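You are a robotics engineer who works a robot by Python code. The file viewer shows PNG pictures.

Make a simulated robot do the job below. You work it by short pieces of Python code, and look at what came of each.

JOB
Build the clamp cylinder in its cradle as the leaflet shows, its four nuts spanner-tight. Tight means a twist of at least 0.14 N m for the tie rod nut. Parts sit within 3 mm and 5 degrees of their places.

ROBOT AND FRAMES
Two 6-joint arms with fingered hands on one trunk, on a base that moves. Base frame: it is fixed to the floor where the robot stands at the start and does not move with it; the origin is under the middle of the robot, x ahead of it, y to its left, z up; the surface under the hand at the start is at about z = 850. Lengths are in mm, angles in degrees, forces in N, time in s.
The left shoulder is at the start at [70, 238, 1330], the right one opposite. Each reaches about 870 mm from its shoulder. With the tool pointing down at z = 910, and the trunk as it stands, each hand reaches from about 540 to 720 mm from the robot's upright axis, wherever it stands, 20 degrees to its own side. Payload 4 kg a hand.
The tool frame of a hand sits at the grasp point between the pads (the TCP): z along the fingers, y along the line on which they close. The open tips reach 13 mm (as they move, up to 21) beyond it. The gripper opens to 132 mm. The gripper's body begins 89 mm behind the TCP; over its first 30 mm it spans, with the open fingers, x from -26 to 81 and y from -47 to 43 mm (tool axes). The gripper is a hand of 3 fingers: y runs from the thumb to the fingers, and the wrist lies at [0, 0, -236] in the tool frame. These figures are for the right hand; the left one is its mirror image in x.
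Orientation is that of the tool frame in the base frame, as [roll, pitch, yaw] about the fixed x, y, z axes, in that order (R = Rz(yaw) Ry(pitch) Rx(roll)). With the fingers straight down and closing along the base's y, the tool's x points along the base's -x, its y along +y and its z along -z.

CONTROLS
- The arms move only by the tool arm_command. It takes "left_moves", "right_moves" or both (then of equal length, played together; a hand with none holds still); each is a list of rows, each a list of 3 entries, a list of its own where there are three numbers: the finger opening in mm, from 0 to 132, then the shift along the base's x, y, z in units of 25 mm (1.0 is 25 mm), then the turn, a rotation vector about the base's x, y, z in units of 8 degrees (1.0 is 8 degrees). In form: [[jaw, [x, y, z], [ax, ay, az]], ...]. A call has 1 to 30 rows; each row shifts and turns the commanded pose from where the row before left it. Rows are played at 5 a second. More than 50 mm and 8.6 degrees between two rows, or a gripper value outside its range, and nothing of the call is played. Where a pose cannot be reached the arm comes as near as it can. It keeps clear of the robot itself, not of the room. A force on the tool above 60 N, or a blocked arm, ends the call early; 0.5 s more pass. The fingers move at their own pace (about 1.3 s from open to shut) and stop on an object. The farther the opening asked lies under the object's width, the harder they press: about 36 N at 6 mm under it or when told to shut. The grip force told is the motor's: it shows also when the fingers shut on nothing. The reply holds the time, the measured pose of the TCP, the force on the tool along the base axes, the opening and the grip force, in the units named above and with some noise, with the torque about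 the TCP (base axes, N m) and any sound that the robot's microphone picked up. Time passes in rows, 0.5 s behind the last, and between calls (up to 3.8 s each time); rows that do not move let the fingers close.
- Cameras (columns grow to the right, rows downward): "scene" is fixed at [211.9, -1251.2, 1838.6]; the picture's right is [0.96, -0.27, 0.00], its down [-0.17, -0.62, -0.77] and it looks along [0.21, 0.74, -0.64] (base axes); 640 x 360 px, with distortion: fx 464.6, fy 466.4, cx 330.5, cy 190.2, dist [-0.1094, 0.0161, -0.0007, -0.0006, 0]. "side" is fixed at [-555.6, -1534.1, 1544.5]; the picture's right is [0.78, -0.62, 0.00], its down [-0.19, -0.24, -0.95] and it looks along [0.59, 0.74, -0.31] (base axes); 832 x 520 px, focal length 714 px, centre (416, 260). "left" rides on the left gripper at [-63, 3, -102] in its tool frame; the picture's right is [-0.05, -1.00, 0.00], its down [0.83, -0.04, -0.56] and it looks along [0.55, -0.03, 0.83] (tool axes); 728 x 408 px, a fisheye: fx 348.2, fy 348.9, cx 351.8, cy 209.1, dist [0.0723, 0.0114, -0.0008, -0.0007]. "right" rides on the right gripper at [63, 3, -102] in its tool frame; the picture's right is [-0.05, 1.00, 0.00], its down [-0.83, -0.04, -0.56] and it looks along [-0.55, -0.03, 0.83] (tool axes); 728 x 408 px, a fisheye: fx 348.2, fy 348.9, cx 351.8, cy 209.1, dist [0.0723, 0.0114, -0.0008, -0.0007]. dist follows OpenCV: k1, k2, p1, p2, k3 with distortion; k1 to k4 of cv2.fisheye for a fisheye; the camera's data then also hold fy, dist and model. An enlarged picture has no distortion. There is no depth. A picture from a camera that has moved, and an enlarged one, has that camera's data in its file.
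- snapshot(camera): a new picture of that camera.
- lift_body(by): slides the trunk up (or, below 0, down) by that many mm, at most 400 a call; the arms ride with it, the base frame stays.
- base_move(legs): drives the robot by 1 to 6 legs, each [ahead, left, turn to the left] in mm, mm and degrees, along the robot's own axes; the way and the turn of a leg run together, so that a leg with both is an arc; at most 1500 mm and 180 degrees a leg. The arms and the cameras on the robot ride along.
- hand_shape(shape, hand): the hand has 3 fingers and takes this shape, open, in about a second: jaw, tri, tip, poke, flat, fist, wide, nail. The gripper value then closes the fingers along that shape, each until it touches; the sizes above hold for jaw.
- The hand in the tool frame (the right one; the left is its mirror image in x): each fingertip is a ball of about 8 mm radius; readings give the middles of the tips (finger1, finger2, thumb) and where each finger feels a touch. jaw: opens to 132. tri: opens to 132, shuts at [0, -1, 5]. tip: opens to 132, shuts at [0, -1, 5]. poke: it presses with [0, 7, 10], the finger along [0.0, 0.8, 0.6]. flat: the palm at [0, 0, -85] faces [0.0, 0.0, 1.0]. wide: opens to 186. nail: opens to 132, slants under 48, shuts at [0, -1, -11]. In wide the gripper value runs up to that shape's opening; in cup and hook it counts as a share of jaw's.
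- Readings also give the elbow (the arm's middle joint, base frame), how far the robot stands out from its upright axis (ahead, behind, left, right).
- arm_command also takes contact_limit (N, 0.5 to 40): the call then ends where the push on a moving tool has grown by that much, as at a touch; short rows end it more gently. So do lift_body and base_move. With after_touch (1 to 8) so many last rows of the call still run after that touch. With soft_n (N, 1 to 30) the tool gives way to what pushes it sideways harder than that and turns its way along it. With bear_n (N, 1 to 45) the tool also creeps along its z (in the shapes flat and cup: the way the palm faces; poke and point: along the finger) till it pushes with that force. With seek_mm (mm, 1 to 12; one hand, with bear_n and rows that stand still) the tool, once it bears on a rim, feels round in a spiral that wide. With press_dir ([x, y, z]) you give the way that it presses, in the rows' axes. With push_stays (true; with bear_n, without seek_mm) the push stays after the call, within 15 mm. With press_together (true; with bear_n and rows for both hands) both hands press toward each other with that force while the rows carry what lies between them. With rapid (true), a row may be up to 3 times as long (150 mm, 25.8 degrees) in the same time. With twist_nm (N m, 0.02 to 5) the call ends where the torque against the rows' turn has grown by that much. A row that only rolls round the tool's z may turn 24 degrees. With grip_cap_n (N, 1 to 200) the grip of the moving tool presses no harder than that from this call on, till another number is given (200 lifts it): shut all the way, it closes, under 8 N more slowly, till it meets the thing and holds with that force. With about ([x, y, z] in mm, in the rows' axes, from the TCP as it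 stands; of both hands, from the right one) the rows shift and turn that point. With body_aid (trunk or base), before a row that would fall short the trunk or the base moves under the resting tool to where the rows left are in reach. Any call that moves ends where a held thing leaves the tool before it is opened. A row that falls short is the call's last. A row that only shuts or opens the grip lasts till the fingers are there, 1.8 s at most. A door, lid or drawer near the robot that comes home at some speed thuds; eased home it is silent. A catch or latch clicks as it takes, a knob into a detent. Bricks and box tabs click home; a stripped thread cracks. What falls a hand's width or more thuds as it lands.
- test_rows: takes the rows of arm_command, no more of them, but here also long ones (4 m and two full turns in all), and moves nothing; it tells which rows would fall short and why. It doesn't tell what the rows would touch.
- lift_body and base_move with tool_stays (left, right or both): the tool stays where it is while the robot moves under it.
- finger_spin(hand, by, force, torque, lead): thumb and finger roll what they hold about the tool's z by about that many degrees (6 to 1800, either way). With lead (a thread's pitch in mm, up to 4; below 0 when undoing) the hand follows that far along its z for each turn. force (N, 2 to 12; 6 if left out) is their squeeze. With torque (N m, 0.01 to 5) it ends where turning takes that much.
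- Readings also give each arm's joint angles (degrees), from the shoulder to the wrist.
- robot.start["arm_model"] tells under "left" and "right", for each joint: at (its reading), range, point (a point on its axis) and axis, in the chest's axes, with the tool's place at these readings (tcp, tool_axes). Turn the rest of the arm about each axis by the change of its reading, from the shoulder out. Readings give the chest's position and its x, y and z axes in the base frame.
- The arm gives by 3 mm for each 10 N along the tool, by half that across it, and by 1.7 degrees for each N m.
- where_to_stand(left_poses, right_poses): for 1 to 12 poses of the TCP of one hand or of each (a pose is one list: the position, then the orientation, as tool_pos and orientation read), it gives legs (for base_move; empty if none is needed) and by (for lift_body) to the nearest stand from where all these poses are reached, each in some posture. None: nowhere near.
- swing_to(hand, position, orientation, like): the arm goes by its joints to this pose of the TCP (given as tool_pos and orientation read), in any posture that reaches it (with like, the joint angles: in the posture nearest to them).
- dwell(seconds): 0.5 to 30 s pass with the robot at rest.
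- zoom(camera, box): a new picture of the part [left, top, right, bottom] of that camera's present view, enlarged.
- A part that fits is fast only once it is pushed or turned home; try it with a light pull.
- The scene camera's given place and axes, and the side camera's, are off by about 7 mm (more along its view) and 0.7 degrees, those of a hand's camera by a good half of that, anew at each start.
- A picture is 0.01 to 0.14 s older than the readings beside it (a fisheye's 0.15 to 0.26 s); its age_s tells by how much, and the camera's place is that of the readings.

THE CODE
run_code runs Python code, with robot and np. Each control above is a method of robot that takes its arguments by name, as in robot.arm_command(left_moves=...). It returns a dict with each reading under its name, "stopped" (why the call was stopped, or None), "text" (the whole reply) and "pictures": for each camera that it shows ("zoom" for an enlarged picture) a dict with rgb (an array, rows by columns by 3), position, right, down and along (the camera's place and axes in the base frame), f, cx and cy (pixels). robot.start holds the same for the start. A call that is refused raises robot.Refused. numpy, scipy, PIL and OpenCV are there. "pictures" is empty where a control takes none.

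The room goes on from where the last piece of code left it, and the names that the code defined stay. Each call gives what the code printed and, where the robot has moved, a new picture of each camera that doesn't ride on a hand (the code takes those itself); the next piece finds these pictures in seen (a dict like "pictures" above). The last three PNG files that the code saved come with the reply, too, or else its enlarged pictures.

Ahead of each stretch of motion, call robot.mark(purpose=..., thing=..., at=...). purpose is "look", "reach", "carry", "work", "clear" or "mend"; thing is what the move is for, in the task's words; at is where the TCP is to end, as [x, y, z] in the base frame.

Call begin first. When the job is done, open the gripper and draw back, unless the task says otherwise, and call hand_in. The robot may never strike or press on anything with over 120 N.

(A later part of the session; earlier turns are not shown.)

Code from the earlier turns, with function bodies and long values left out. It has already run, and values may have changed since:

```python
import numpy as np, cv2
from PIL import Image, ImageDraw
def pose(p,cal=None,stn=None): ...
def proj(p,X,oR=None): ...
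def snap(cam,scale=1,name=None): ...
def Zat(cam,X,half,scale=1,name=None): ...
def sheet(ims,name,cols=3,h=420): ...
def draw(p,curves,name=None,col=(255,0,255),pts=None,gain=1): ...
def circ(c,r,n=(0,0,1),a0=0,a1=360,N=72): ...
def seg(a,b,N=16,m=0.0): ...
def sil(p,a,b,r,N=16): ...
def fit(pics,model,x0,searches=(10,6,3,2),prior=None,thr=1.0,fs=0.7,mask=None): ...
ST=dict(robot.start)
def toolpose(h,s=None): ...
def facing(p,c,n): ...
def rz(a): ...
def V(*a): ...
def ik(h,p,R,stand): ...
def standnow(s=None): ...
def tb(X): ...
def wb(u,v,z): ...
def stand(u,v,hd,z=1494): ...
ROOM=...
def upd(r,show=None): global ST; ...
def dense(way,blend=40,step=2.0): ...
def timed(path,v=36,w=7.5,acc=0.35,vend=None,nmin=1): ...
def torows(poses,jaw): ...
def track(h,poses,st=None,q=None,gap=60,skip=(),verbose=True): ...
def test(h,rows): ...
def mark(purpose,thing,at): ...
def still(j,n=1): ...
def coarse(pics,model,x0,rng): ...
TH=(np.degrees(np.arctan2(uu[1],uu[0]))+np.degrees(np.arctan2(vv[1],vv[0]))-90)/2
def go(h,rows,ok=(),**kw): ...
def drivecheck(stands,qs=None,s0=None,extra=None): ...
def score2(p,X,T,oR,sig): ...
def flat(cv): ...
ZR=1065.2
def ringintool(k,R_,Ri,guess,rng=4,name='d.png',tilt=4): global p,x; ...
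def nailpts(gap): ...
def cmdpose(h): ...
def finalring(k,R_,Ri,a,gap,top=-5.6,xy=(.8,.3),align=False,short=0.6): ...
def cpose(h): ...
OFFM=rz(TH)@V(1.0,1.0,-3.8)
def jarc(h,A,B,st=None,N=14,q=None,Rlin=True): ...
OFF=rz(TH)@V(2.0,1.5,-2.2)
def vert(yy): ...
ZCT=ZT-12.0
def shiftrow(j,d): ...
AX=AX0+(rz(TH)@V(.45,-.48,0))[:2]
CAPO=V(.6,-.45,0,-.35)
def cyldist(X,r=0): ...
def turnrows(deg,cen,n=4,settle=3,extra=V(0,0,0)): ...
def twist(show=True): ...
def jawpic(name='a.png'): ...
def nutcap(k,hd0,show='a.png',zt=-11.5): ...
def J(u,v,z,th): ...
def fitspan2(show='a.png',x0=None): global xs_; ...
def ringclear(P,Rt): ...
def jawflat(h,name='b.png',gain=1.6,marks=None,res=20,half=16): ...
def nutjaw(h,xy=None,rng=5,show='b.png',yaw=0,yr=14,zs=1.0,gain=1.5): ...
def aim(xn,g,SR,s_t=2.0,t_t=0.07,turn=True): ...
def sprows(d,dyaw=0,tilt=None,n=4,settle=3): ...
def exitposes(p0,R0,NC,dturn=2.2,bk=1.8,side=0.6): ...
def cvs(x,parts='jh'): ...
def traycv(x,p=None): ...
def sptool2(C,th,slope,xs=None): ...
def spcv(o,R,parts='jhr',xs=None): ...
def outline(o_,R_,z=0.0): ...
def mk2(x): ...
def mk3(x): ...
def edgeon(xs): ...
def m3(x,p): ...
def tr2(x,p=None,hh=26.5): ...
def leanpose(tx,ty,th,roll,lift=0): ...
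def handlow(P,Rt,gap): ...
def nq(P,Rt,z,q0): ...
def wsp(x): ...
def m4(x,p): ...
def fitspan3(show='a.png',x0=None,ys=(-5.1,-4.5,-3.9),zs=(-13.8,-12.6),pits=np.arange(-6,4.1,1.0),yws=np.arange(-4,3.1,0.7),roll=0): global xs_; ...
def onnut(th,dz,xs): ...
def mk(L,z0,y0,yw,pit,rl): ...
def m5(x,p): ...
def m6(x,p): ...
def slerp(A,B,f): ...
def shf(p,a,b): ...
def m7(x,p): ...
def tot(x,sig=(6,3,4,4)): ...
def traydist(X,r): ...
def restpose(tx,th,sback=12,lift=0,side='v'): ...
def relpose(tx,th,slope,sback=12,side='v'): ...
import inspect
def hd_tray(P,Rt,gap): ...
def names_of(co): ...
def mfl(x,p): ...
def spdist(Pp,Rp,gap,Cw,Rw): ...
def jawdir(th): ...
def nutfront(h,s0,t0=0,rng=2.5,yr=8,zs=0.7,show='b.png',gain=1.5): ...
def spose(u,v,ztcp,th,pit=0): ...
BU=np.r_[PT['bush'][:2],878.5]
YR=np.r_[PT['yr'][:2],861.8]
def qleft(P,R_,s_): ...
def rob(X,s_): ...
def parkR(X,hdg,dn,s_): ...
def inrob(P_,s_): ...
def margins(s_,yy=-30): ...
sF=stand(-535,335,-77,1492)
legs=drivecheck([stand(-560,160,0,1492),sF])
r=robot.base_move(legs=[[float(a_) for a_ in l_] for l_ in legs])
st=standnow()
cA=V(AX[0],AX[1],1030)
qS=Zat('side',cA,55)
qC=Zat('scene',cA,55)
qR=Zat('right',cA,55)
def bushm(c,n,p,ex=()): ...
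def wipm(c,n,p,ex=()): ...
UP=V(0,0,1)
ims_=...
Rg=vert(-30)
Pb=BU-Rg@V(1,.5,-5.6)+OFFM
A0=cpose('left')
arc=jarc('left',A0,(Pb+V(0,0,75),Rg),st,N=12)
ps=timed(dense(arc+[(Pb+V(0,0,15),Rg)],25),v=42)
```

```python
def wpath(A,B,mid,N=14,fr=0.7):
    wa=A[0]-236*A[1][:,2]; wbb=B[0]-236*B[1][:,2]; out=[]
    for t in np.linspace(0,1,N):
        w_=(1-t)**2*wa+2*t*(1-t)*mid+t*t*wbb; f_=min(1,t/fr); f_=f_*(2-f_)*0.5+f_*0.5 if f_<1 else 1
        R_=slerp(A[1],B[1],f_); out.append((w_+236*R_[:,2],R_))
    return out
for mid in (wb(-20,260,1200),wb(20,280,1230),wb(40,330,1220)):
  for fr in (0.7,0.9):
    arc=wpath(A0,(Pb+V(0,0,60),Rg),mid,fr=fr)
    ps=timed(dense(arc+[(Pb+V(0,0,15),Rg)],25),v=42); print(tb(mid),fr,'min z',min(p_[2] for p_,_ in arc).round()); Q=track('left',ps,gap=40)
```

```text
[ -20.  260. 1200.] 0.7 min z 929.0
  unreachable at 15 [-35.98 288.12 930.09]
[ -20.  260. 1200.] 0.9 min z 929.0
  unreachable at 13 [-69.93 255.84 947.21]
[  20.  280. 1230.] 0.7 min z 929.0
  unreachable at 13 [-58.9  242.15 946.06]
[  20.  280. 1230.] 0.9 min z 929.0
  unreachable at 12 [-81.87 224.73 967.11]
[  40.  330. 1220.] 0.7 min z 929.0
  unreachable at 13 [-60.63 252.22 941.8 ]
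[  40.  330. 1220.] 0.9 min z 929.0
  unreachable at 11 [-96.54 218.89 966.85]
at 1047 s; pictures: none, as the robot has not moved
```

```python
def j1map(R_,z,us=(0,40,80,120,160),vs=(80,160,240,320,400,480,560)):
    print('z',z,'u',us)
    for v in vs:
        row=[]
        for u in us:
            so=[q for q in ik('left',wb(u,v,z),R_,st) if q[4]<0 and q[1]<120]
            row.append('%4d/%3d/%4d'%(so[0][0],so[0][1],so[0][4]) if so else '      -      ')
        print('%4d'%v,' | '.join(row))
for z in (900,950,1020): j1map(Rg,z)
print(ROOM['leaflet'](np.array([[160,300,950.],[160,400,950],[160,200,1000],[160,480,900],[160,400,1050]])))
```

```text
z 900 u (0, 40, 80, 120, 160)
  80   -1/ 34/ -77 |    3/ 36/ -75 |    9/ 37/ -73 |   18/ 38/ -70 |       -      
 160  -18/ 44/ -69 |  -14/ 46/ -68 |   -8/ 47/ -67 |   -1/ 46/ -67 |   10/ 45/ -66
 240  -36/ 56/ -54 |  -32/ 57/ -54 |  -27/ 57/ -55 |  -19/ 55/ -58 |   -8/ 53/ -61
 320  -56/ 68/ -35 |  -52/ 68/ -36 |  -46/ 66/ -40 |  -37/ 63/ -45 |  -25/ 59/ -51
 400  -75/ 76/ -16 |  -70/ 74/ -18 |  -62/ 71/ -25 |  -52/ 67/ -34 |  -39/ 62/ -44
 480  -82/ 72/  -6 |  -78/ 71/ -12 |  -70/ 68/ -21 |  -59/ 65/ -31 |  -44/ 61/ -42
 560  -82/ 62/  -9 |  -77/ 62/ -16 |  -70/ 61/ -25 |  -58/ 59/ -35 |  -37/ 56/ -49
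z 950 u (0, 40, 80, 120, 160)
  80   -4/ 40/ -83 |    0/ 42/ -81 |    4/ 43/ -79 |   12/ 43/ -78 |   22/ 43/ -75
 160  -23/ 55/ -69 |  -20/ 56/ -68 |  -15/ 56/ -69 |   -8/ 54/ -70 |    1/ 52/ -71
 240  -53/ 80/ -40 |  -49/ 78/ -41 |  -41/ 73/ -47 |  -32/ 68/ -53 |  -20/ 63/ -60
 320       -       |       -       |       -       |       -       |  -45/ 75/ -43
 400       -       |       -       |       -       |       -       |  -69/ 83/ -29
 480       -       |       -       |       -       |       -       |  -73/ 77/ -31
 560       -       |       -       | -100/ 81/ -21 |  -84/ 73/ -27 |  -66/ 67/ -39
z 1020 u (0, 40, 80, 120, 160)
  80   -6/ 50/ -87 |   -3/ 52/ -86 |    1/ 52/ -85 |    7/ 51/ -85 |   16/ 50/ -84
 160       -       |  -39/ 86/ -51 |  -29/ 77/ -60 |  -19/ 70/ -67 |   -8/ 65/ -73
 240       -       |       -       |       -       |       -       |       -      
 320       -       |       -       |       -       |       -       |       -      
 400       -       |       -       |       -       |       -       |       -      
 480       -       |       -       |       -       |       -       |       -      
 560       -       |       -       |       -       |       -       |       -      
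[ 85.28  89.82 105.58  68.62 139.49]
at 1047 s; pictures: none, as the robot has not moved
```

```python
def trypath(via,end,start=None,blend=60,v=40,gap=40,skip=()):
    start=start or cpose('left')
    way=[(wb(*p_),slerp(start[1],end[-1][1],f_)) for p_,f_ in via]+list(end)
    ps=timed(dense([start]+way,blend),v=v); Q=track('left',ps,gap=gap,skip=skip)
    return ps,Q
end=[(Pb+V(0,0,26),Rg),(Pb+V(0,0,13),Rg)]
for via in ([((-150,90,985),.5),((40,240,925),.92),((135,420,903),1)],
            [((-130,130,970),.5),((70,290,915),.9),((140,450,900),1)],
            [((-100,170,955),.55),((115,370,905),1)],
            [((-60,200,950),.55),((135,400,905),.95)]):
    ps,Q=trypath(via,end,blend=[90]*len(via)+[10])
    if Q is not None: print(np.round([q[0] for q in Q]).astype(int), np.round([tb(p_)[2] for p_,_ in ps]).astype(int))
```

```text
25 rows; q min [-56.  11.  35.  91. -73. -39.] max [-10.  72.  96. 126. -34.  26.] end [-46.  55.  35. 122. -42. -39.] margin 10.1 max step 9.3 clear (50, 'leaflet/finger')
[-10 -11 -13 -17 -20 -23 -26 -30 -33 -36 -39 -42 -44 -45 -47 -48 -51 -53 -54 -55 -55 -56 -56 -55 -52 -46] [1080 1076 1067 1055 1041 1028 1014 1001  989  978  968  959  949  940  932  925  920  915  911  907  904  901  898  897  894  882]
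  24 rows; q min [-54.  11.  35. 107. -73. -39.] max [-10.  72.  93. 126. -35.   7.] end [-46.  55.  35. 122. -42. -39.] margin 11.7 max step 9.0 clear (49, 'leaflet/finger')
[-10 -11 -14 -17 -21 -25 -28 -32 -35 -39 -42 -46 -49 -50 -51 -51 -52 -53 -54 -54 -54 -54 -54 -52 -46] [1080 1076 1067 1053 1039 1025 1011  997  984  972  962  953  944  936  928  921  915  910  906  903  900  898  896  894  882]
  24 rows; q min [-59.  11.  35. 106. -73. -39.] max [-10.  75.  93. 130. -29.   6.] end [-46.  55.  35. 122. -42. -39.] margin 6.8 max step 10.5 clear (50, 'leaflet/finger')
[-10 -11 -14 -18 -21 -25 -29 -33 -36 -40 -44 -47 -51 -55 -58 -59 -58 -57 -57 -58 -59 -58 -56 -52 -46] [1080 1076 1067 1054 1041 1027 1013 1000  986  974  962  952  944  937  931  924  917  911  907  903  900  898  896  894  882]
  24 rows; q min [-55.  11.  35. 114. -73. -39.] max [-10.  71.  90. 137. -38. -14.] end [-46.  55.  35. 122. -42. -39.] margin 11.2 max step 6.6 clear (50, 'leaflet/finger')
[-10 -11 -14 -17 -21 -24 -28 -32 -35 -38 -41 -44 -47 -50 -53 -55 -55 -53 -52 -52 -53 -54 -54 -52 -46] [1080 1076 1068 1056 1044 1031 1019 1006  994  981  969  959  949  941  934  928  922  916  910  905  902  899  897  894  882]
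at 1047 s; pictures: scene, side
```

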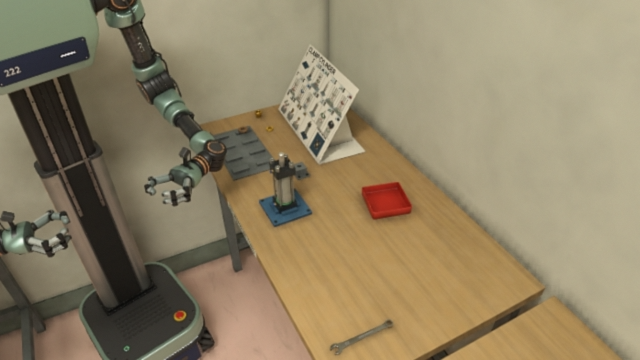

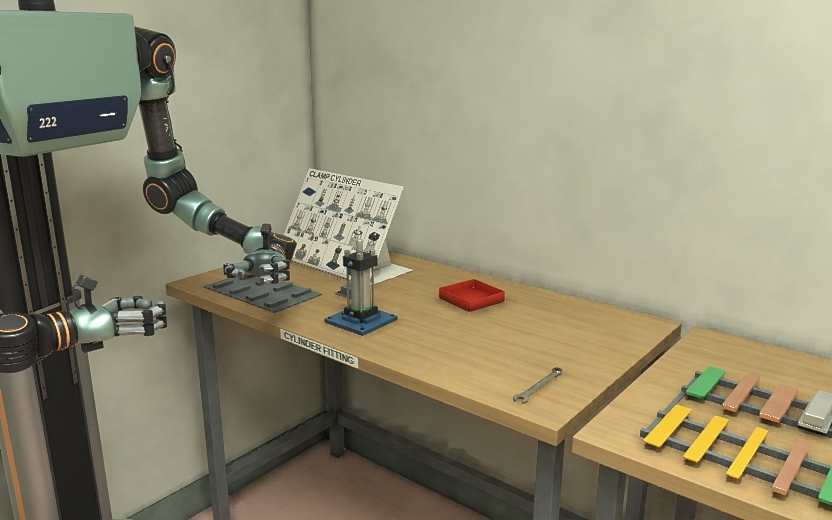

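```python
via=[((-60,200,950),.55),((135,400,905),.95)]
A0=cpose('left')
way=[(wb(*p_),slerp(A0[1],Rg,f_)) for p_,f_ in via]+[(Pb+V(0,0,25),Rg),(Pb+V(0,0,13),Rg)]
ps=timed(dense([A0]+way,[90,90,10]),v=42,acc=.25,vend=.15); Q=track('left',ps,gap=40)
rows=torows(ps,42); test('left',rows); print(len(rows))
mark('reach','brass bush',Pb)
r=go('left',(rows+still(42,2))[:30],ok=())
x=ringintool('bush',14.8,8.4,V(1,.5,7.4),rng=5,name='a.png')
```

```text
25 rows; q min [-55.  11.  35. 114. -73. -39.] max [-10.  71.  90. 137. -38. -14.] end [-46.  55.  35. 122. -42. -39.] margin 11.2 max step 6.5 clear (50, 'leaflet/finger')
  test: every row is in reach
left fingertips at the last pose, as now bent (base frame): [[387.0, 400.0, 893.0], [394.0, 423.0, 893.0], [346.0, 426.0, 894.0]]
25
t=1053.6 left tb=[130.94 566.19 882.9 ] pos=[370.2, 419.0, 882.9] ori=[179.9, 0.0, 72.2] F=[0.2, 0.1, 1.2] T=[-0.04, -0.01, 0.02] gap=40.6 grip=0.0 q=[-47.  55.  35. 123. -42. -40.]
   stopped: None | left_mean force: [0.06, 0.26, 0.19] | right_mean force: [0.26, -0.04, 0.05] | left joints allow a turn about the tool's z of: [130.0, -210.0]
  held ring (tool): [-1.49 -0.92  7.61  0.24 -0.45] med 0.69
at 1054 s; pictures: scene, side, a.png
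```

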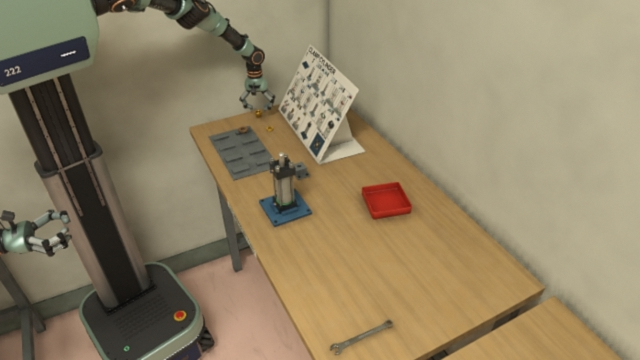

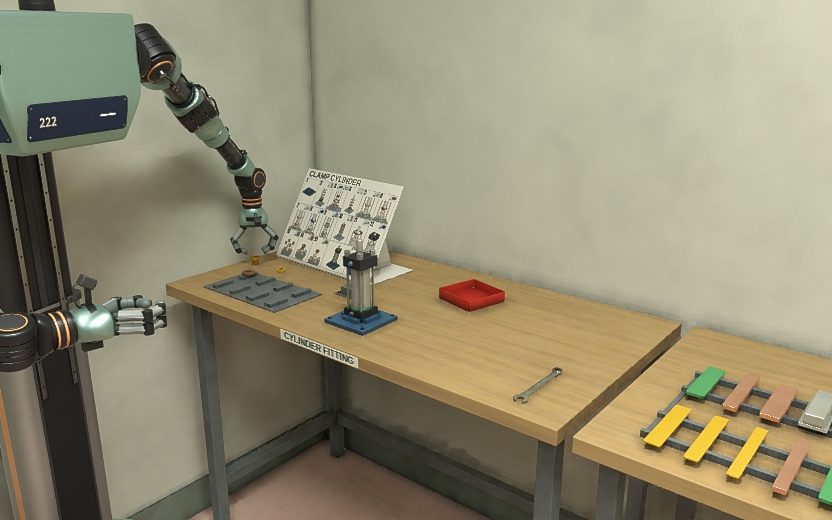

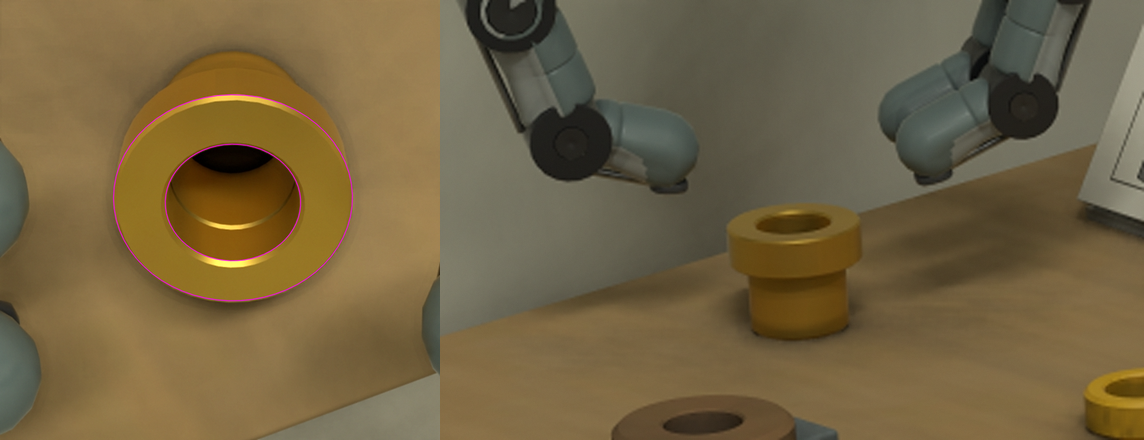

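```python
x[3:5]=0
x=finalring('bush',14.8,8.4,0,40,top=-5.6,xy=(.6,.3),short=0.3)
print(ST['left_fingertips'])
```

```text
move (tool) [-0.74 -0.07 12.31]
t=1055.1 left tb=[132.2 565.4 870.1] pos=[371.6, 418.5, 870.1] ori=[179.9, 0.1, 72.2] F=[0.3, 0.3, 0.6] T=[-0.01, -0.06, 0.01] gap=40.6 grip=0.0 q=[-38.  52.  27. 119. -45. -44.]
   stopped: None | left_mean force: [-0.04, -0.31, -0.05] | right_mean force: [0.37, 0.48, -0.11] | left joints allow a turn about the tool's z of: [130.0, -210.0]
  held ring (tool): [-2.55 -2.59 -6.29 -0.86 -1.64] med 0.41
[[-12.2, 28.1, -10.9], [12.2, 28.6, -10.6], [-0.6, -30.4, -12.3]]
at 1055 s; pictures: scene, side, d.png
```

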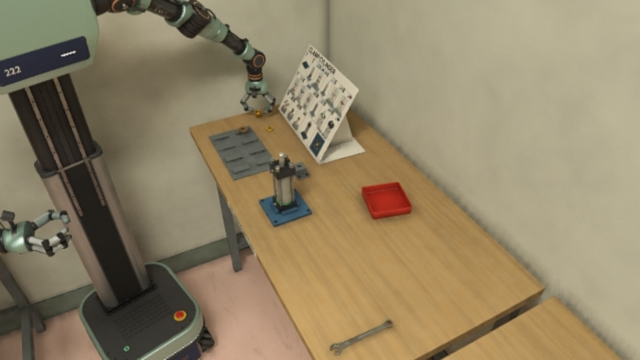

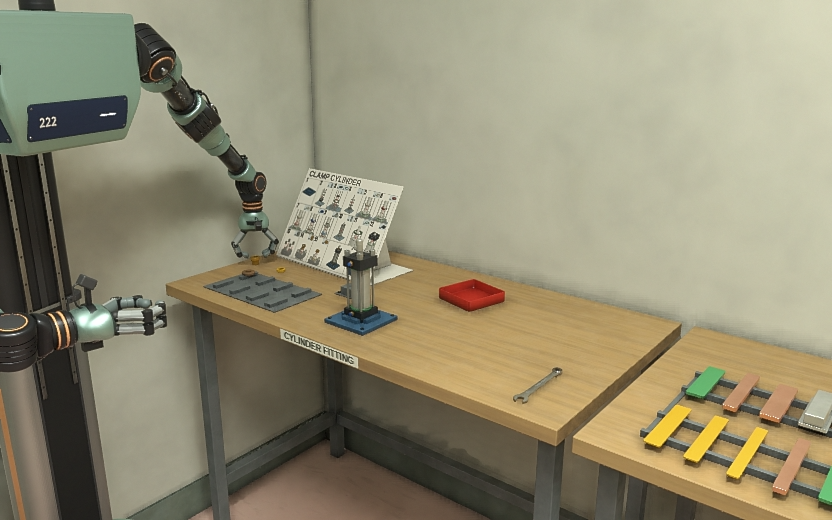

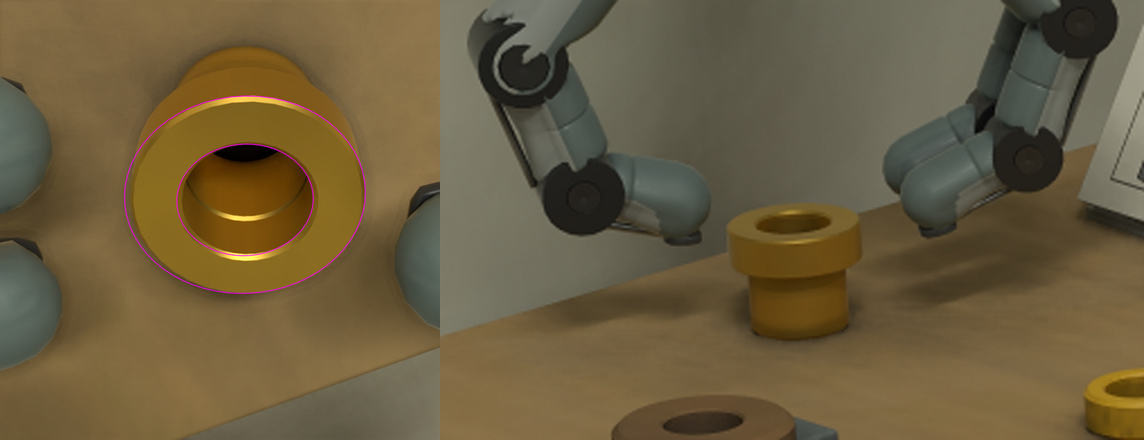

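```python
p0_,R0_=toolpose('left'); D_=V(x[0]-.6,x[1]-.2,x[2]+5.7); d_=R0_@(D_*V(.85,.85,.8)); print(d_, cmdpose('left')-p0_)
r=go('left',[shiftrow(40,d_*.5),shiftrow(40,d_*.5)]+still(40,2),ok=())
x=ringintool('bush',14.8,8.4,V(.6,.2,-5.7),rng=3,name='a.png',tilt=1)
```

```text
[-3.07 -1.82  0.47] [-1.87  0.35  0.95]
t=1056.0 left tb=[126.68 565.9  870.9 ] pos=[366.1, 417.8, 870.9] ori=[179.9, 0.0, 72.3] F=[0.6, 0.2, -0.6] T=[-0.04, 0.0, -0.02] gap=40.6 grip=0.0 q=[-42.  53.  31. 120. -43. -42.]
   stopped: None | left_mean force: [-0.04, -0.19, 0.26] | right_mean force: [0.29, 0.4, 0.14] | left joints allow a turn about the tool's z of: [130.0, -210.0]
  held ring (tool): [ 1.23  0.8  -3.9   0.24  0.23] med 0.66
at 1056 s; pictures: scene, side, a.png
```

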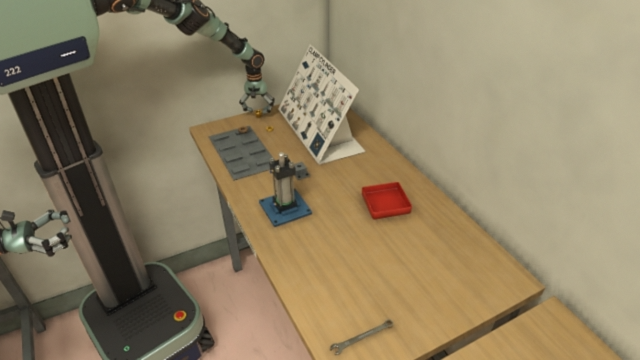

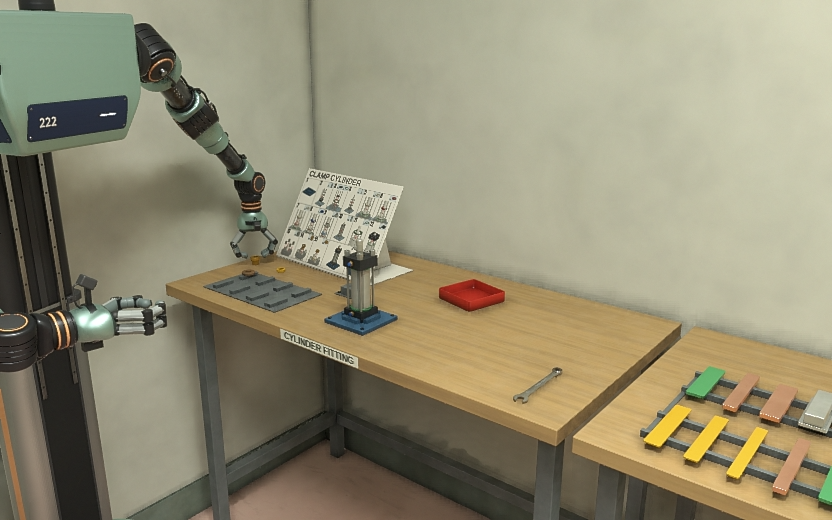

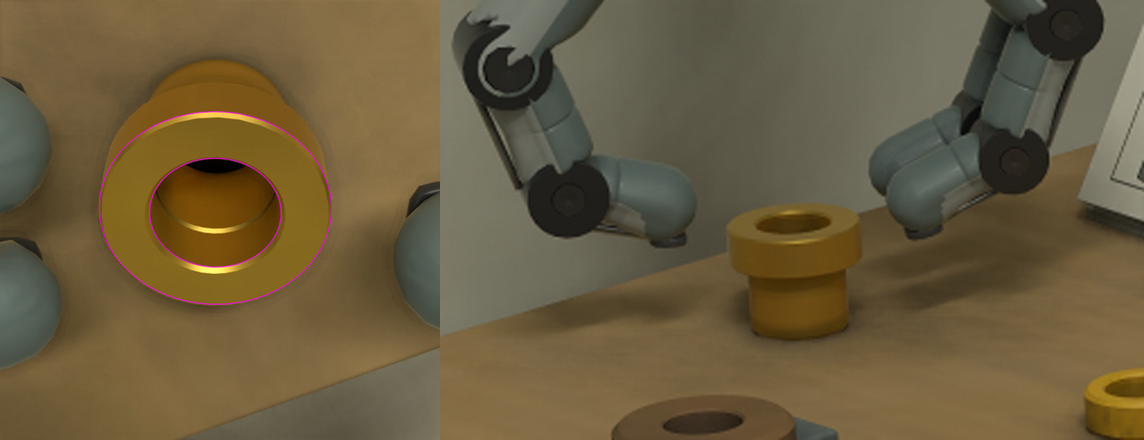

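```python
def ballcv(c,r,p,a0,a1,N=18):
    oc=pose(p)[0]; d=(c-oc)/np.linalg.norm(c-oc); e1=np.cross(d,V(0,0,1)); e1/=np.linalg.norm(e1); e2=np.cross(e1,d)
    t=np.radians(np.linspace(a0,a1,N)); return c+r*(np.cos(t)[:,None]*e1+np.sin(t)[:,None]*e2)
def griptool(mod_,X0,xh,name='a.png',half=42):
    "part in the tool frame: direction from the hand camera, depth from the fingertips in the fixed cameras"
    A_=Zat('side',X0,half); B_=Zat('scene',X0,half); R_=toolpose('left')[1]; T_=np.array(ST['left_fingertips'])
    y_,inf=fit([A_,B_],lambda y,q:mod_(y,UP,q),np.array(X0,float),searches=(6,4,3,2),prior=[3,3,2])
    cam=V(-63,3,-102); ray=(xh[:3]-cam)/(xh[2]-cam[2])
    def m_(z,q):
        o_=y_-R_@(xh[:3]+ray*z[0]+V(0,0,z[1])*0); cv=[]
        for i,t in enumerate((V(-12,T_[:2,1].mean(),-11),V(12,T_[:2,1].mean(),-11),V(0,T_[2,1],-11.5))):
            c_=o_+R_@t; oc=pose(q)[0]; e1=np.cross(c_-oc,V(0,0,1)); inward=np.sign(e1@(R_[:,1]*(-1 if i<2 else 1)))
            if i==1: cv.append(ballcv(c_,8.1,q,*((-20,70) if inward>0 else (110,200))))
            else: cv.append(ballcv(c_,8.1,q,*((-45,75) if inward>0 else (105,225))))
        return cv
    zz=max(np.arange(-4,4.1,.25),key=lambda z:sum(score2(q,*flat(m_([z,0],q)),pose(q),2) for q in(A_,B_)))
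    z_,inf2=fit([A_,B_],m_,np.array([zz,0.]),searches=(4,3,2),prior=[3,1])
    out=xh[:3]+ray*z_[0]; print('  part in tool',out.round(2),'med %.2f %.2f'%(inf['med'],inf2['med']),'world',tb(y_).round(1))
    sheet([draw(q,m_(z_,q)+mod_(y_,UP,q),gain=1.4) for q in(A_,B_)],name,1,420); return out
xg_=griptool(bushm,BU+V(0,-1,0),x)
```

```text
part in tool [ 1.28  0.79 -3.82] med 0.74 0.96 world [128.  564.5 878. ]
at 1056 s; pictures: a.png
```

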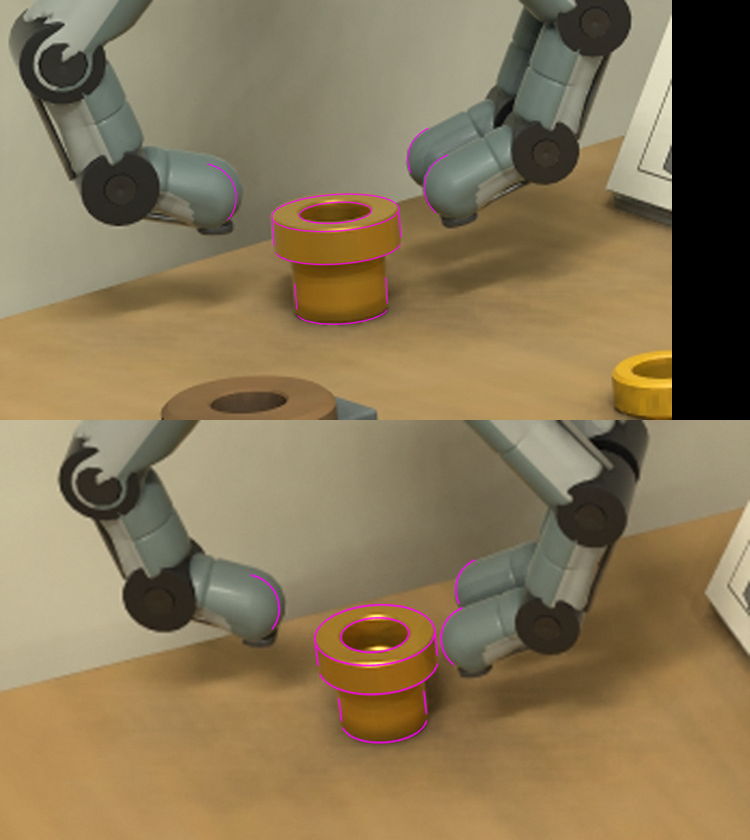

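```python
A_=Zat('side',BU+V(0,-1,0),36); R_=toolpose('left')[1]; T_=np.array(ST['left_fingertips'])
y_,inf=fit([A_],lambda y,q:bushm(y,UP,q),wb(128,564.5,878),searches=(4,3,2),prior=[1,1,2])
o_=y_-R_@xg_
cv_=[circ(o_+R_@V(a_,b_,-2.6),4.2,N=24) for a_,b_ in((-12,28.3),(0,-30))]+bushm(y_,UP,A_)[:3]
im_=np.asarray(draw(A_,cv_,gain=1.5)); uv_=np.ravel(proj(A_,y_)).astype(int)
Image.fromarray(cv2.resize(im_[uv_[1]-90:uv_[1]+70,uv_[0]-230:uv_[0]+230],None,fx=2.5,fy=2.5,interpolation=cv2.INTER_CUBIC)).save('a.png')
print(np.ravel(proj(A_,y_))-np.ravel(proj(A_,y_+V(0,0,1))))
```

```text
[0.35 4.95]
at 1056 s; pictures: a.png
```

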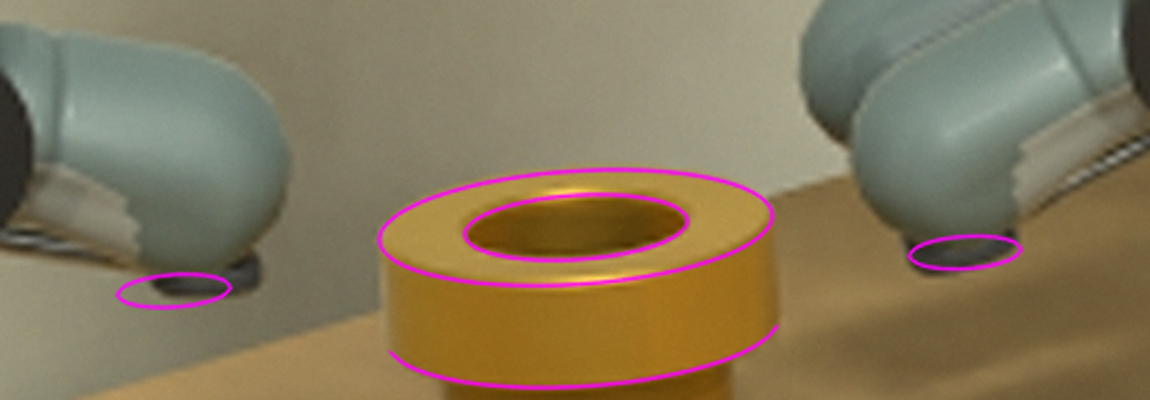

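```python
print(cmdpose('left')-toolpose('left')[0])
d_=V(0,0,-1.8)
r=go('left',[shiftrow(36,d_*.5),shiftrow(34,d_*.5)]+still(34,2),ok=())
x=ringintool('bush',14.8,8.4,V(1,.6,-5.6),rng=2,name='b.png',tilt=1)
def nailview(mod_,X0,xt,name='a.png'):
    A_=Zat('side',X0,36); R_=toolpose('left')[1]; T_=np.array(ST['left_fingertips'])
    y_,inf=fit([A_],lambda y,q:mod_(y,UP,q),np.array(X0,float),searches=(4,3,2),prior=[1,1,2]); o_=y_-R_@xt
    cv_=[circ(o_+R_@V(a_,b_,-2.6),4.2,N=24) for a_,b_ in((-12,T_[:2,1].mean()),(0,T_[2,1]+1.5))]+mod_(y_,UP,A_)[:3]
    im_=np.asarray(draw(A_,cv_,gain=1.5)); uv_=np.ravel(proj(A_,y_)).astype(int)
    Image.fromarray(cv2.resize(im_[uv_[1]-90:uv_[1]+70,uv_[0]-230:uv_[0]+230],None,fx=2.5,fy=2.5,interpolation=cv2.INTER_CUBIC)).save(name)
nailview(bushm,wb(128,564.5,878),x[:3]); print(ST['left_fingertips'])
```

```text
[ 0.63 -0.62  0.15]
t=1057.4 left tb=[127.05 564.8  868.8 ] pos=[366.7, 416.8, 868.8] ori=[179.9, 0.0, 72.3] F=[-1.2, -0.4, 0.2] T=[0.01, 0.01, -0.01] gap=34.1 grip=0.0 q=[-41.  53.  30. 119. -44. -42.]
   stopped: None | left_mean force: [0.23, -0.12, 0.36] | right_mean force: [-0.02, -0.32, -0.41] | left joints allow a turn about the tool's z of: [130.0, -210.0]
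  held ring (tool): [ 1.47 -0.08 -5.52  0.55  0.5 ] med 0.72
[[-12.9, 25.7, -11.3], [11.4, 25.1, -9.8], [-0.5, -25.7, -11.8]]
at 1057 s; pictures: scene, side, b.png, a.png
```

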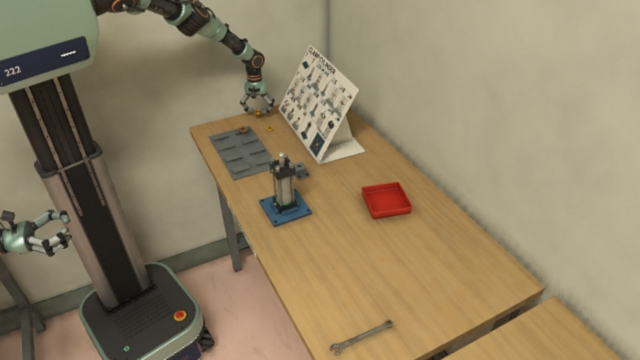

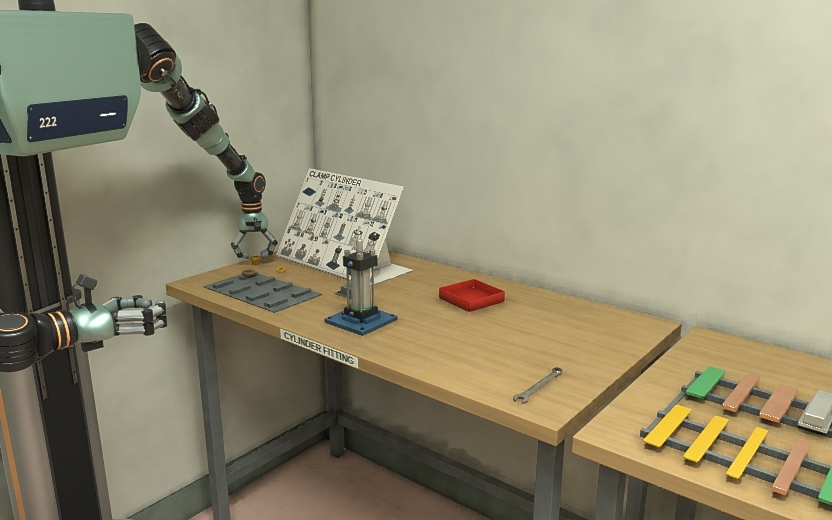

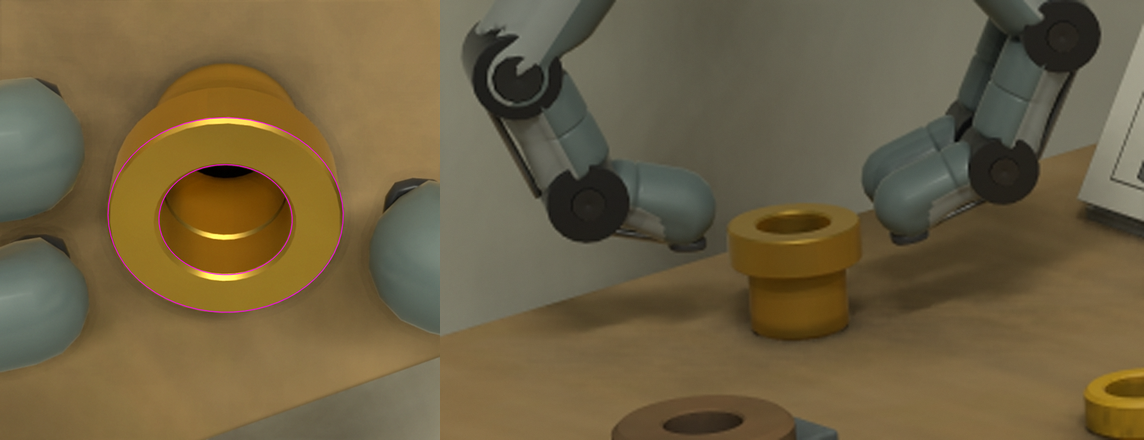

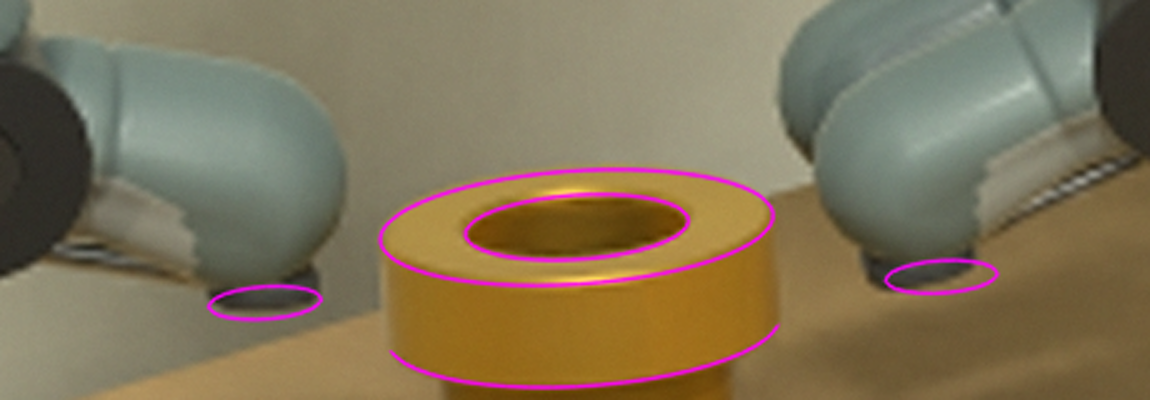

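```python
r=go('left',still(14,4),ok=(),grip_cap_n=6)
print(ST['left_touch'],ST['left_fingertips'])
x=ringintool('bush',14.8,8.4,V(.8,0,-5.4),rng=2,name='b.png',tilt=4)
nailview(bushm,wb(128,564.5,878),x[:3])
```

```text
t=1059.4 left tb=[127.13 564.68 868.9 ] pos=[366.8, 416.7, 868.9] ori=[179.9, 0.0, 72.3] F=[0.0, -0.6, 0.3] T=[0.01, -0.02, 0.0] gap=21.3 grip=6.0 q=[-41.  53.  30. 119. -44. -42.]
   stopped: None | left_mean force: [-0.04, -0.14, -0.04] | left_touch: [[-6.9, 12.1, -3.6], [7.3, 13.4, -3.4], [3.7, -14.6, -4.3]] | right_mean force: [-0.01, -0.15, -0.08] | left joints allow a turn about the tool's z of: [130.0, -210.0]
[[-6.9, 12.1, -3.6], [7.3, 13.4, -3.4], [3.7, -14.6, -4.3]] [[-12.2, 17.5, -11.5], [12.1, 18.4, -11.5], [-0.6, -20.3, -12.2]]
  held ring (tool): [ 2.23 -0.27 -4.32  0.12  1.93] med 0.53
at 1059 s; pictures: scene, side, b.png, a.png
```

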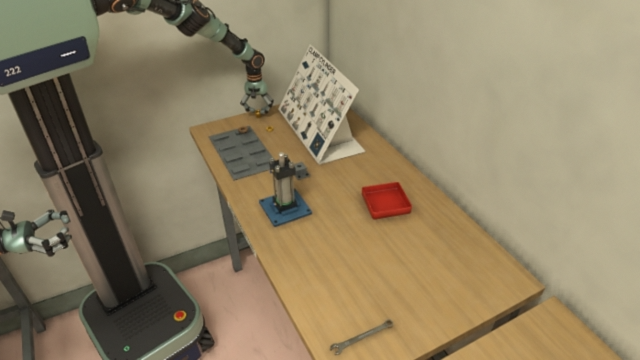

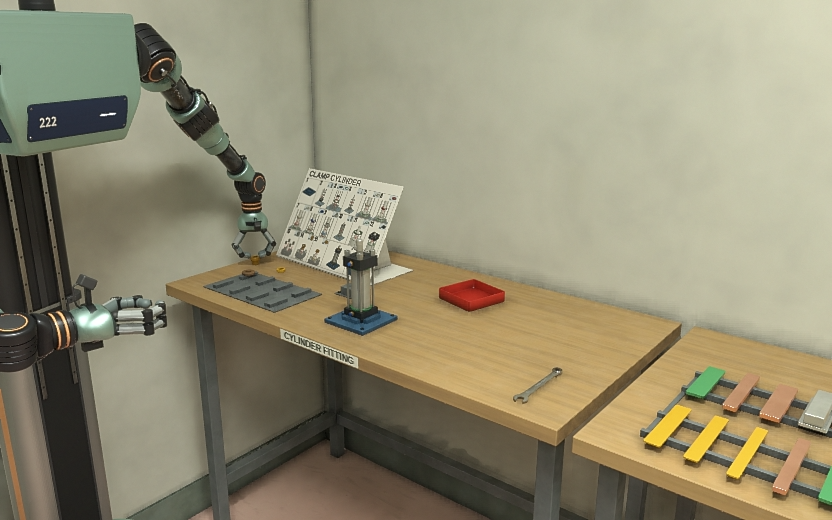

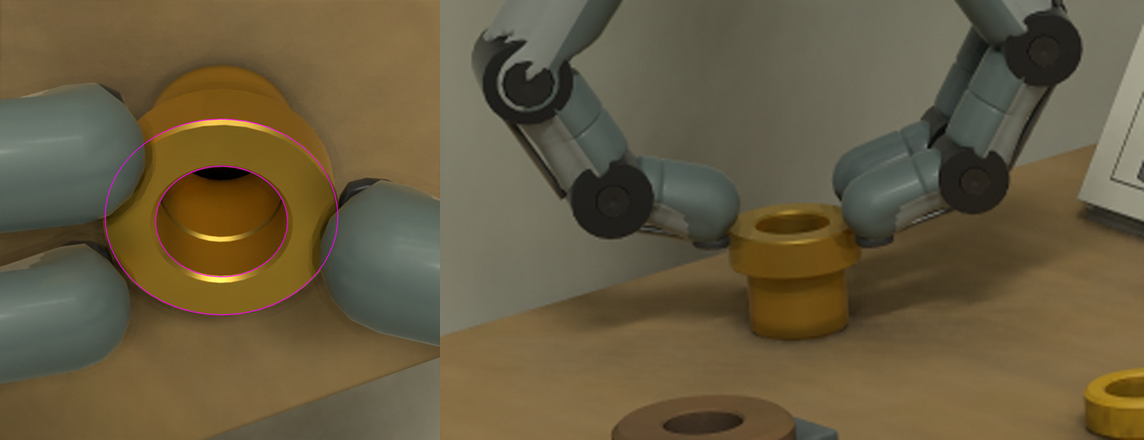

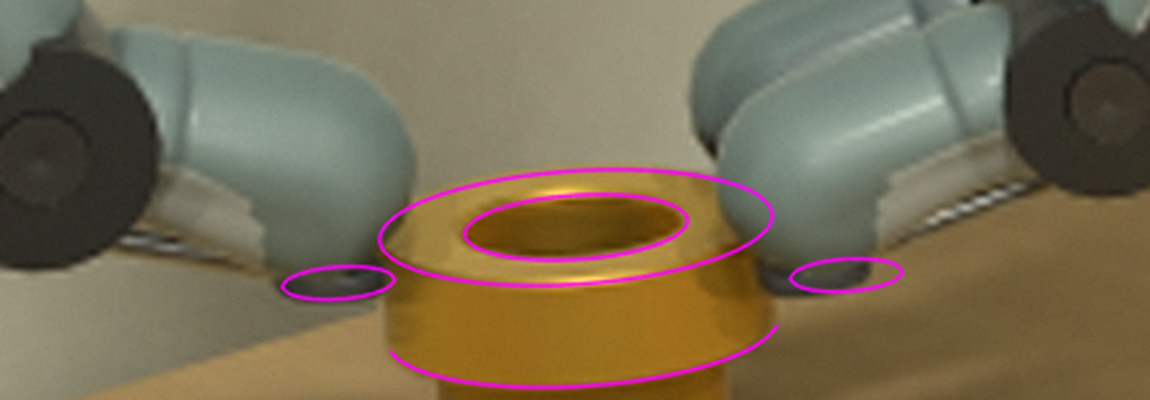

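```python
xB=np.array([1.7,-0.2,-4.9,0,0.])
cA=V(AX[0],AX[1],1040)
snap('right')
qS=Zat('side',cA,48); qC=Zat('scene',cA,48); qR=Zat('right',cA,48)
def lat(q,X):
    e=np.cross(np.asarray(X)-pose(q)[0],UP); return e/np.linalg.norm(e)
def capm(y,q):
    "y: cap centre du,dv,dz,yaw; right camera's offset lateral,z"
    c=V(AX[0],AX[1],ZCT)+rz(TH)@y[:3]
    if q is qR: c=c+lat(q,c)*y[4]+UP*y[5]
    oc=pose(q)[0]; Rc_=rz(TH+y[3]); K=[c+Rc_@V(a*29.9,b*29.9,0) for a,b in((-1,-1),(1,-1),(1,1),(-1,1))]; cv=[]
    vis=[((K[i]+K[(i+1)%4])/2-c)@(oc-c)>0 for i in range(4)]
    for i in range(4):
        if vis[i]: cv+=[seg(K[i],K[(i+1)%4],16,.08),seg(K[i]-UP*26,K[(i+1)%4]-UP*26,16,.08)]
        if vis[i]!=vis[i-1]: cv.append(seg(K[i],K[i]-UP*26,12,.1))
    a=facing(q,c,UP)
    if q is not qR: cv+=[circ(c,11.3,UP,a0=a+55,a1=a+125,N=10),circ(c,11.3,UP,a0=a-125,a1=a-55,N=10)]
    for sx in(-1,1):
        for sy in(-1,1):
            if q is not qR: cv.append(circ(c+Rc_@V(21.5*sx,21.5*sy,14.2),3.3,UP,N=16))
    return cv
yc=np.zeros(6); yc[:2]=CAPO[:2]
yc=coarse([qR],capm,yc,{4:(12,.7),5:(12,.7)})
yc,inf=fit([qS,qC,qR],capm,yc,searches=(8,5,3,2),prior=[3,3,2,2,8,8]); print('cap',yc,inf['med'])
def rodm(y,q,lo=22):
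    c=V(AX[0],AX[1],ZR)+rz(TH)@y[:3]
    if q is qR: c=c+lat(q,c)*yc[4]+UP*yc[5]
    a=facing(q,c,UP)
    return sil(q,c-UP*lo,c-UP*4,8,16)+[circ(c,5.6,UP,a0=a+110,a1=a+250,N=14)]
yr_,inf=fit([qS,qC,qR],rodm,np.r_[yc[:2],0],searches=(8,5,3,2),prior=[3,3,2]); print('rod',yr_,inf['med'])
sheet([draw(q,capm(yc,q)+rodm(yr_,q),gain=1.4) for q in(qS,qC,qR)],'a.png',2,520)
print([np.round(rz(-TH)@lat(q,cA),2) for q in(qS,qC,qR)])
```

```text
cap [ 1.09  0.7   0.13 -1.44  0.96 -2.47] 0.5754915325596475
rod [1.06 0.92 0.99] 0.2188793695665335
[array([ 0.69, -0.72,  0.  ]), array([ 0.94, -0.35,  0.  ]), array([ 0.09, -1.  ,  0.  ])]
at 1059 s; pictures: a.png
```

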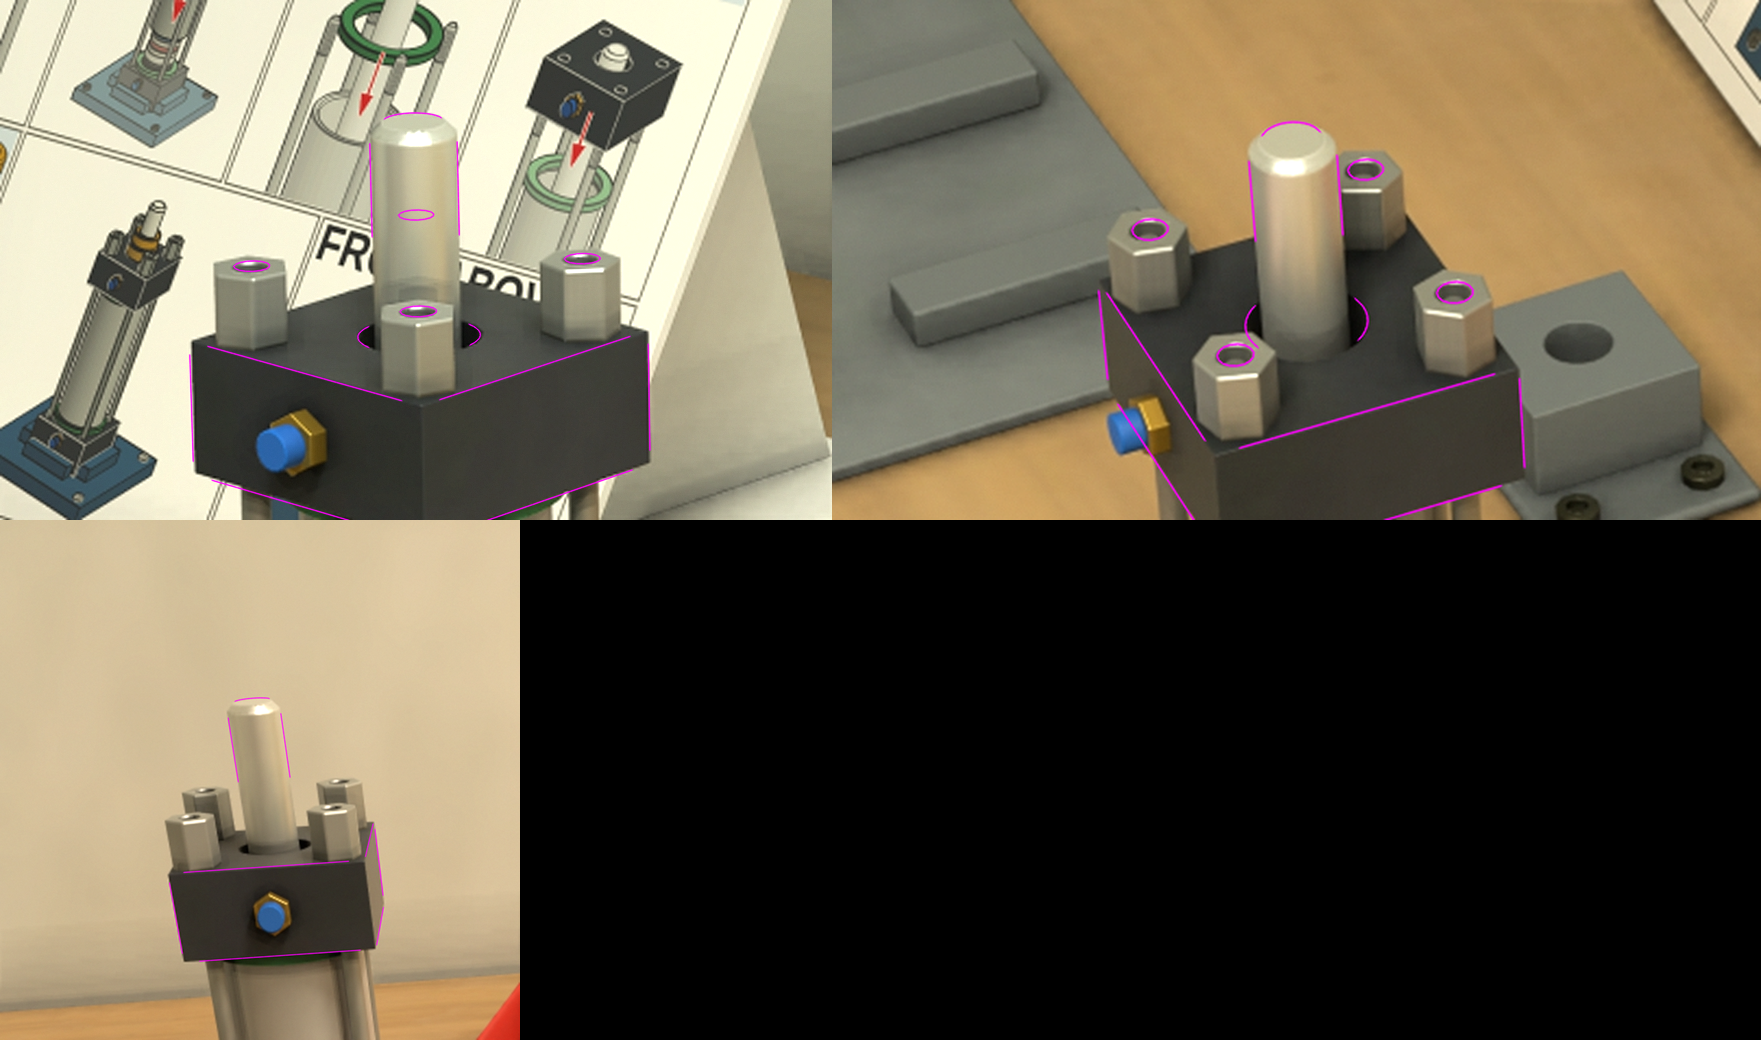

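```python
RODC=V(AX[0],AX[1],ZR+0.6)+rz(TH)@V(yr_[0],yr_[1],0)
Pp,Rp=cpose('left'); Rp=vert(-30)
tgt=RODC+V(0,0,24.5+5)-Rp@xB[:3]+OFF; print(tb(tgt))
st0=(Pp+V(0,0,20),Rp)
for via in ([(145,400,905),(130,235,955),(85,115,1050),(35,42,1103)],[(145,390,903),(125,210,960),(55,62,1103)]):
    way=[(wb(*p_),Rp) for p_ in via]+[(tgt+V(0,0,12),Rp),(tgt,Rp)]
    ps=timed(dense([st0]+way,[80]*(len(via)-1)+[35,10]),v=34,acc=.22,vend=.15); Q=track('left',ps,gap=22,skip=('cage','prod','nuts'))
    bp=[p_+np.array([R_@(xB[:3]+V(a_*np.cos(t_),a_*np.sin(t_),z_)) for t_ in np.arange(0,6.28,.5) for a_,z_ in((10.6,24.5),(14.8,8))]) for p_,R_ in ps]
    S_=nailpts(22)*V(-1,1,1,1)
    print('  bush',np.round([cyldist(b_) for b_ in bp]).astype(int),'\n  fingers',np.round([cyldist(p_+S_[:,:3]@R_.T,S_[:,3]) for p_,R_ in ps]).astype(int))
```

```text
[   2.48   -0.65 1088.2 ]
  24 rows; q min [ -53.   40.   39.   40. -106.  -38.] max [ 15.  71.  94. 124. -36.  48.] end [  14.   40.   91.   40. -105.   46.] margin 8.8 max step 7.6 clear (49, 'leaflet/finger')
  bush [492 484 469 447 418 387 355 324 294 264 236 210 187 170 151 125  99  76  56  44  34  20  17  12   4] 
  fingers [469 461 447 425 398 367 338 308 280 253 228 206 188 171 144 119  96  77  63  59  48  41  40  34  27]
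  24 rows; q min [ -52.   40.   39.   40. -106.  -38.] max [ 15.  69.  93. 124. -37.  48.] end [  14.   40.   91.   40. -105.   46.] margin 8.8 max step 7.6 clear (48, 'leaflet/finger')
  bush [492 484 468 446 417 385 353 321 291 261 233 205 181 164 147 121  97  77  63  51  36  19  17  12   4] 
  fingers [469 461 446 425 396 366 335 306 277 249 223 201 182 166 140 115  93  79  71  66  50  41  39  35  27]
at 1059 s; pictures: scene, side
```

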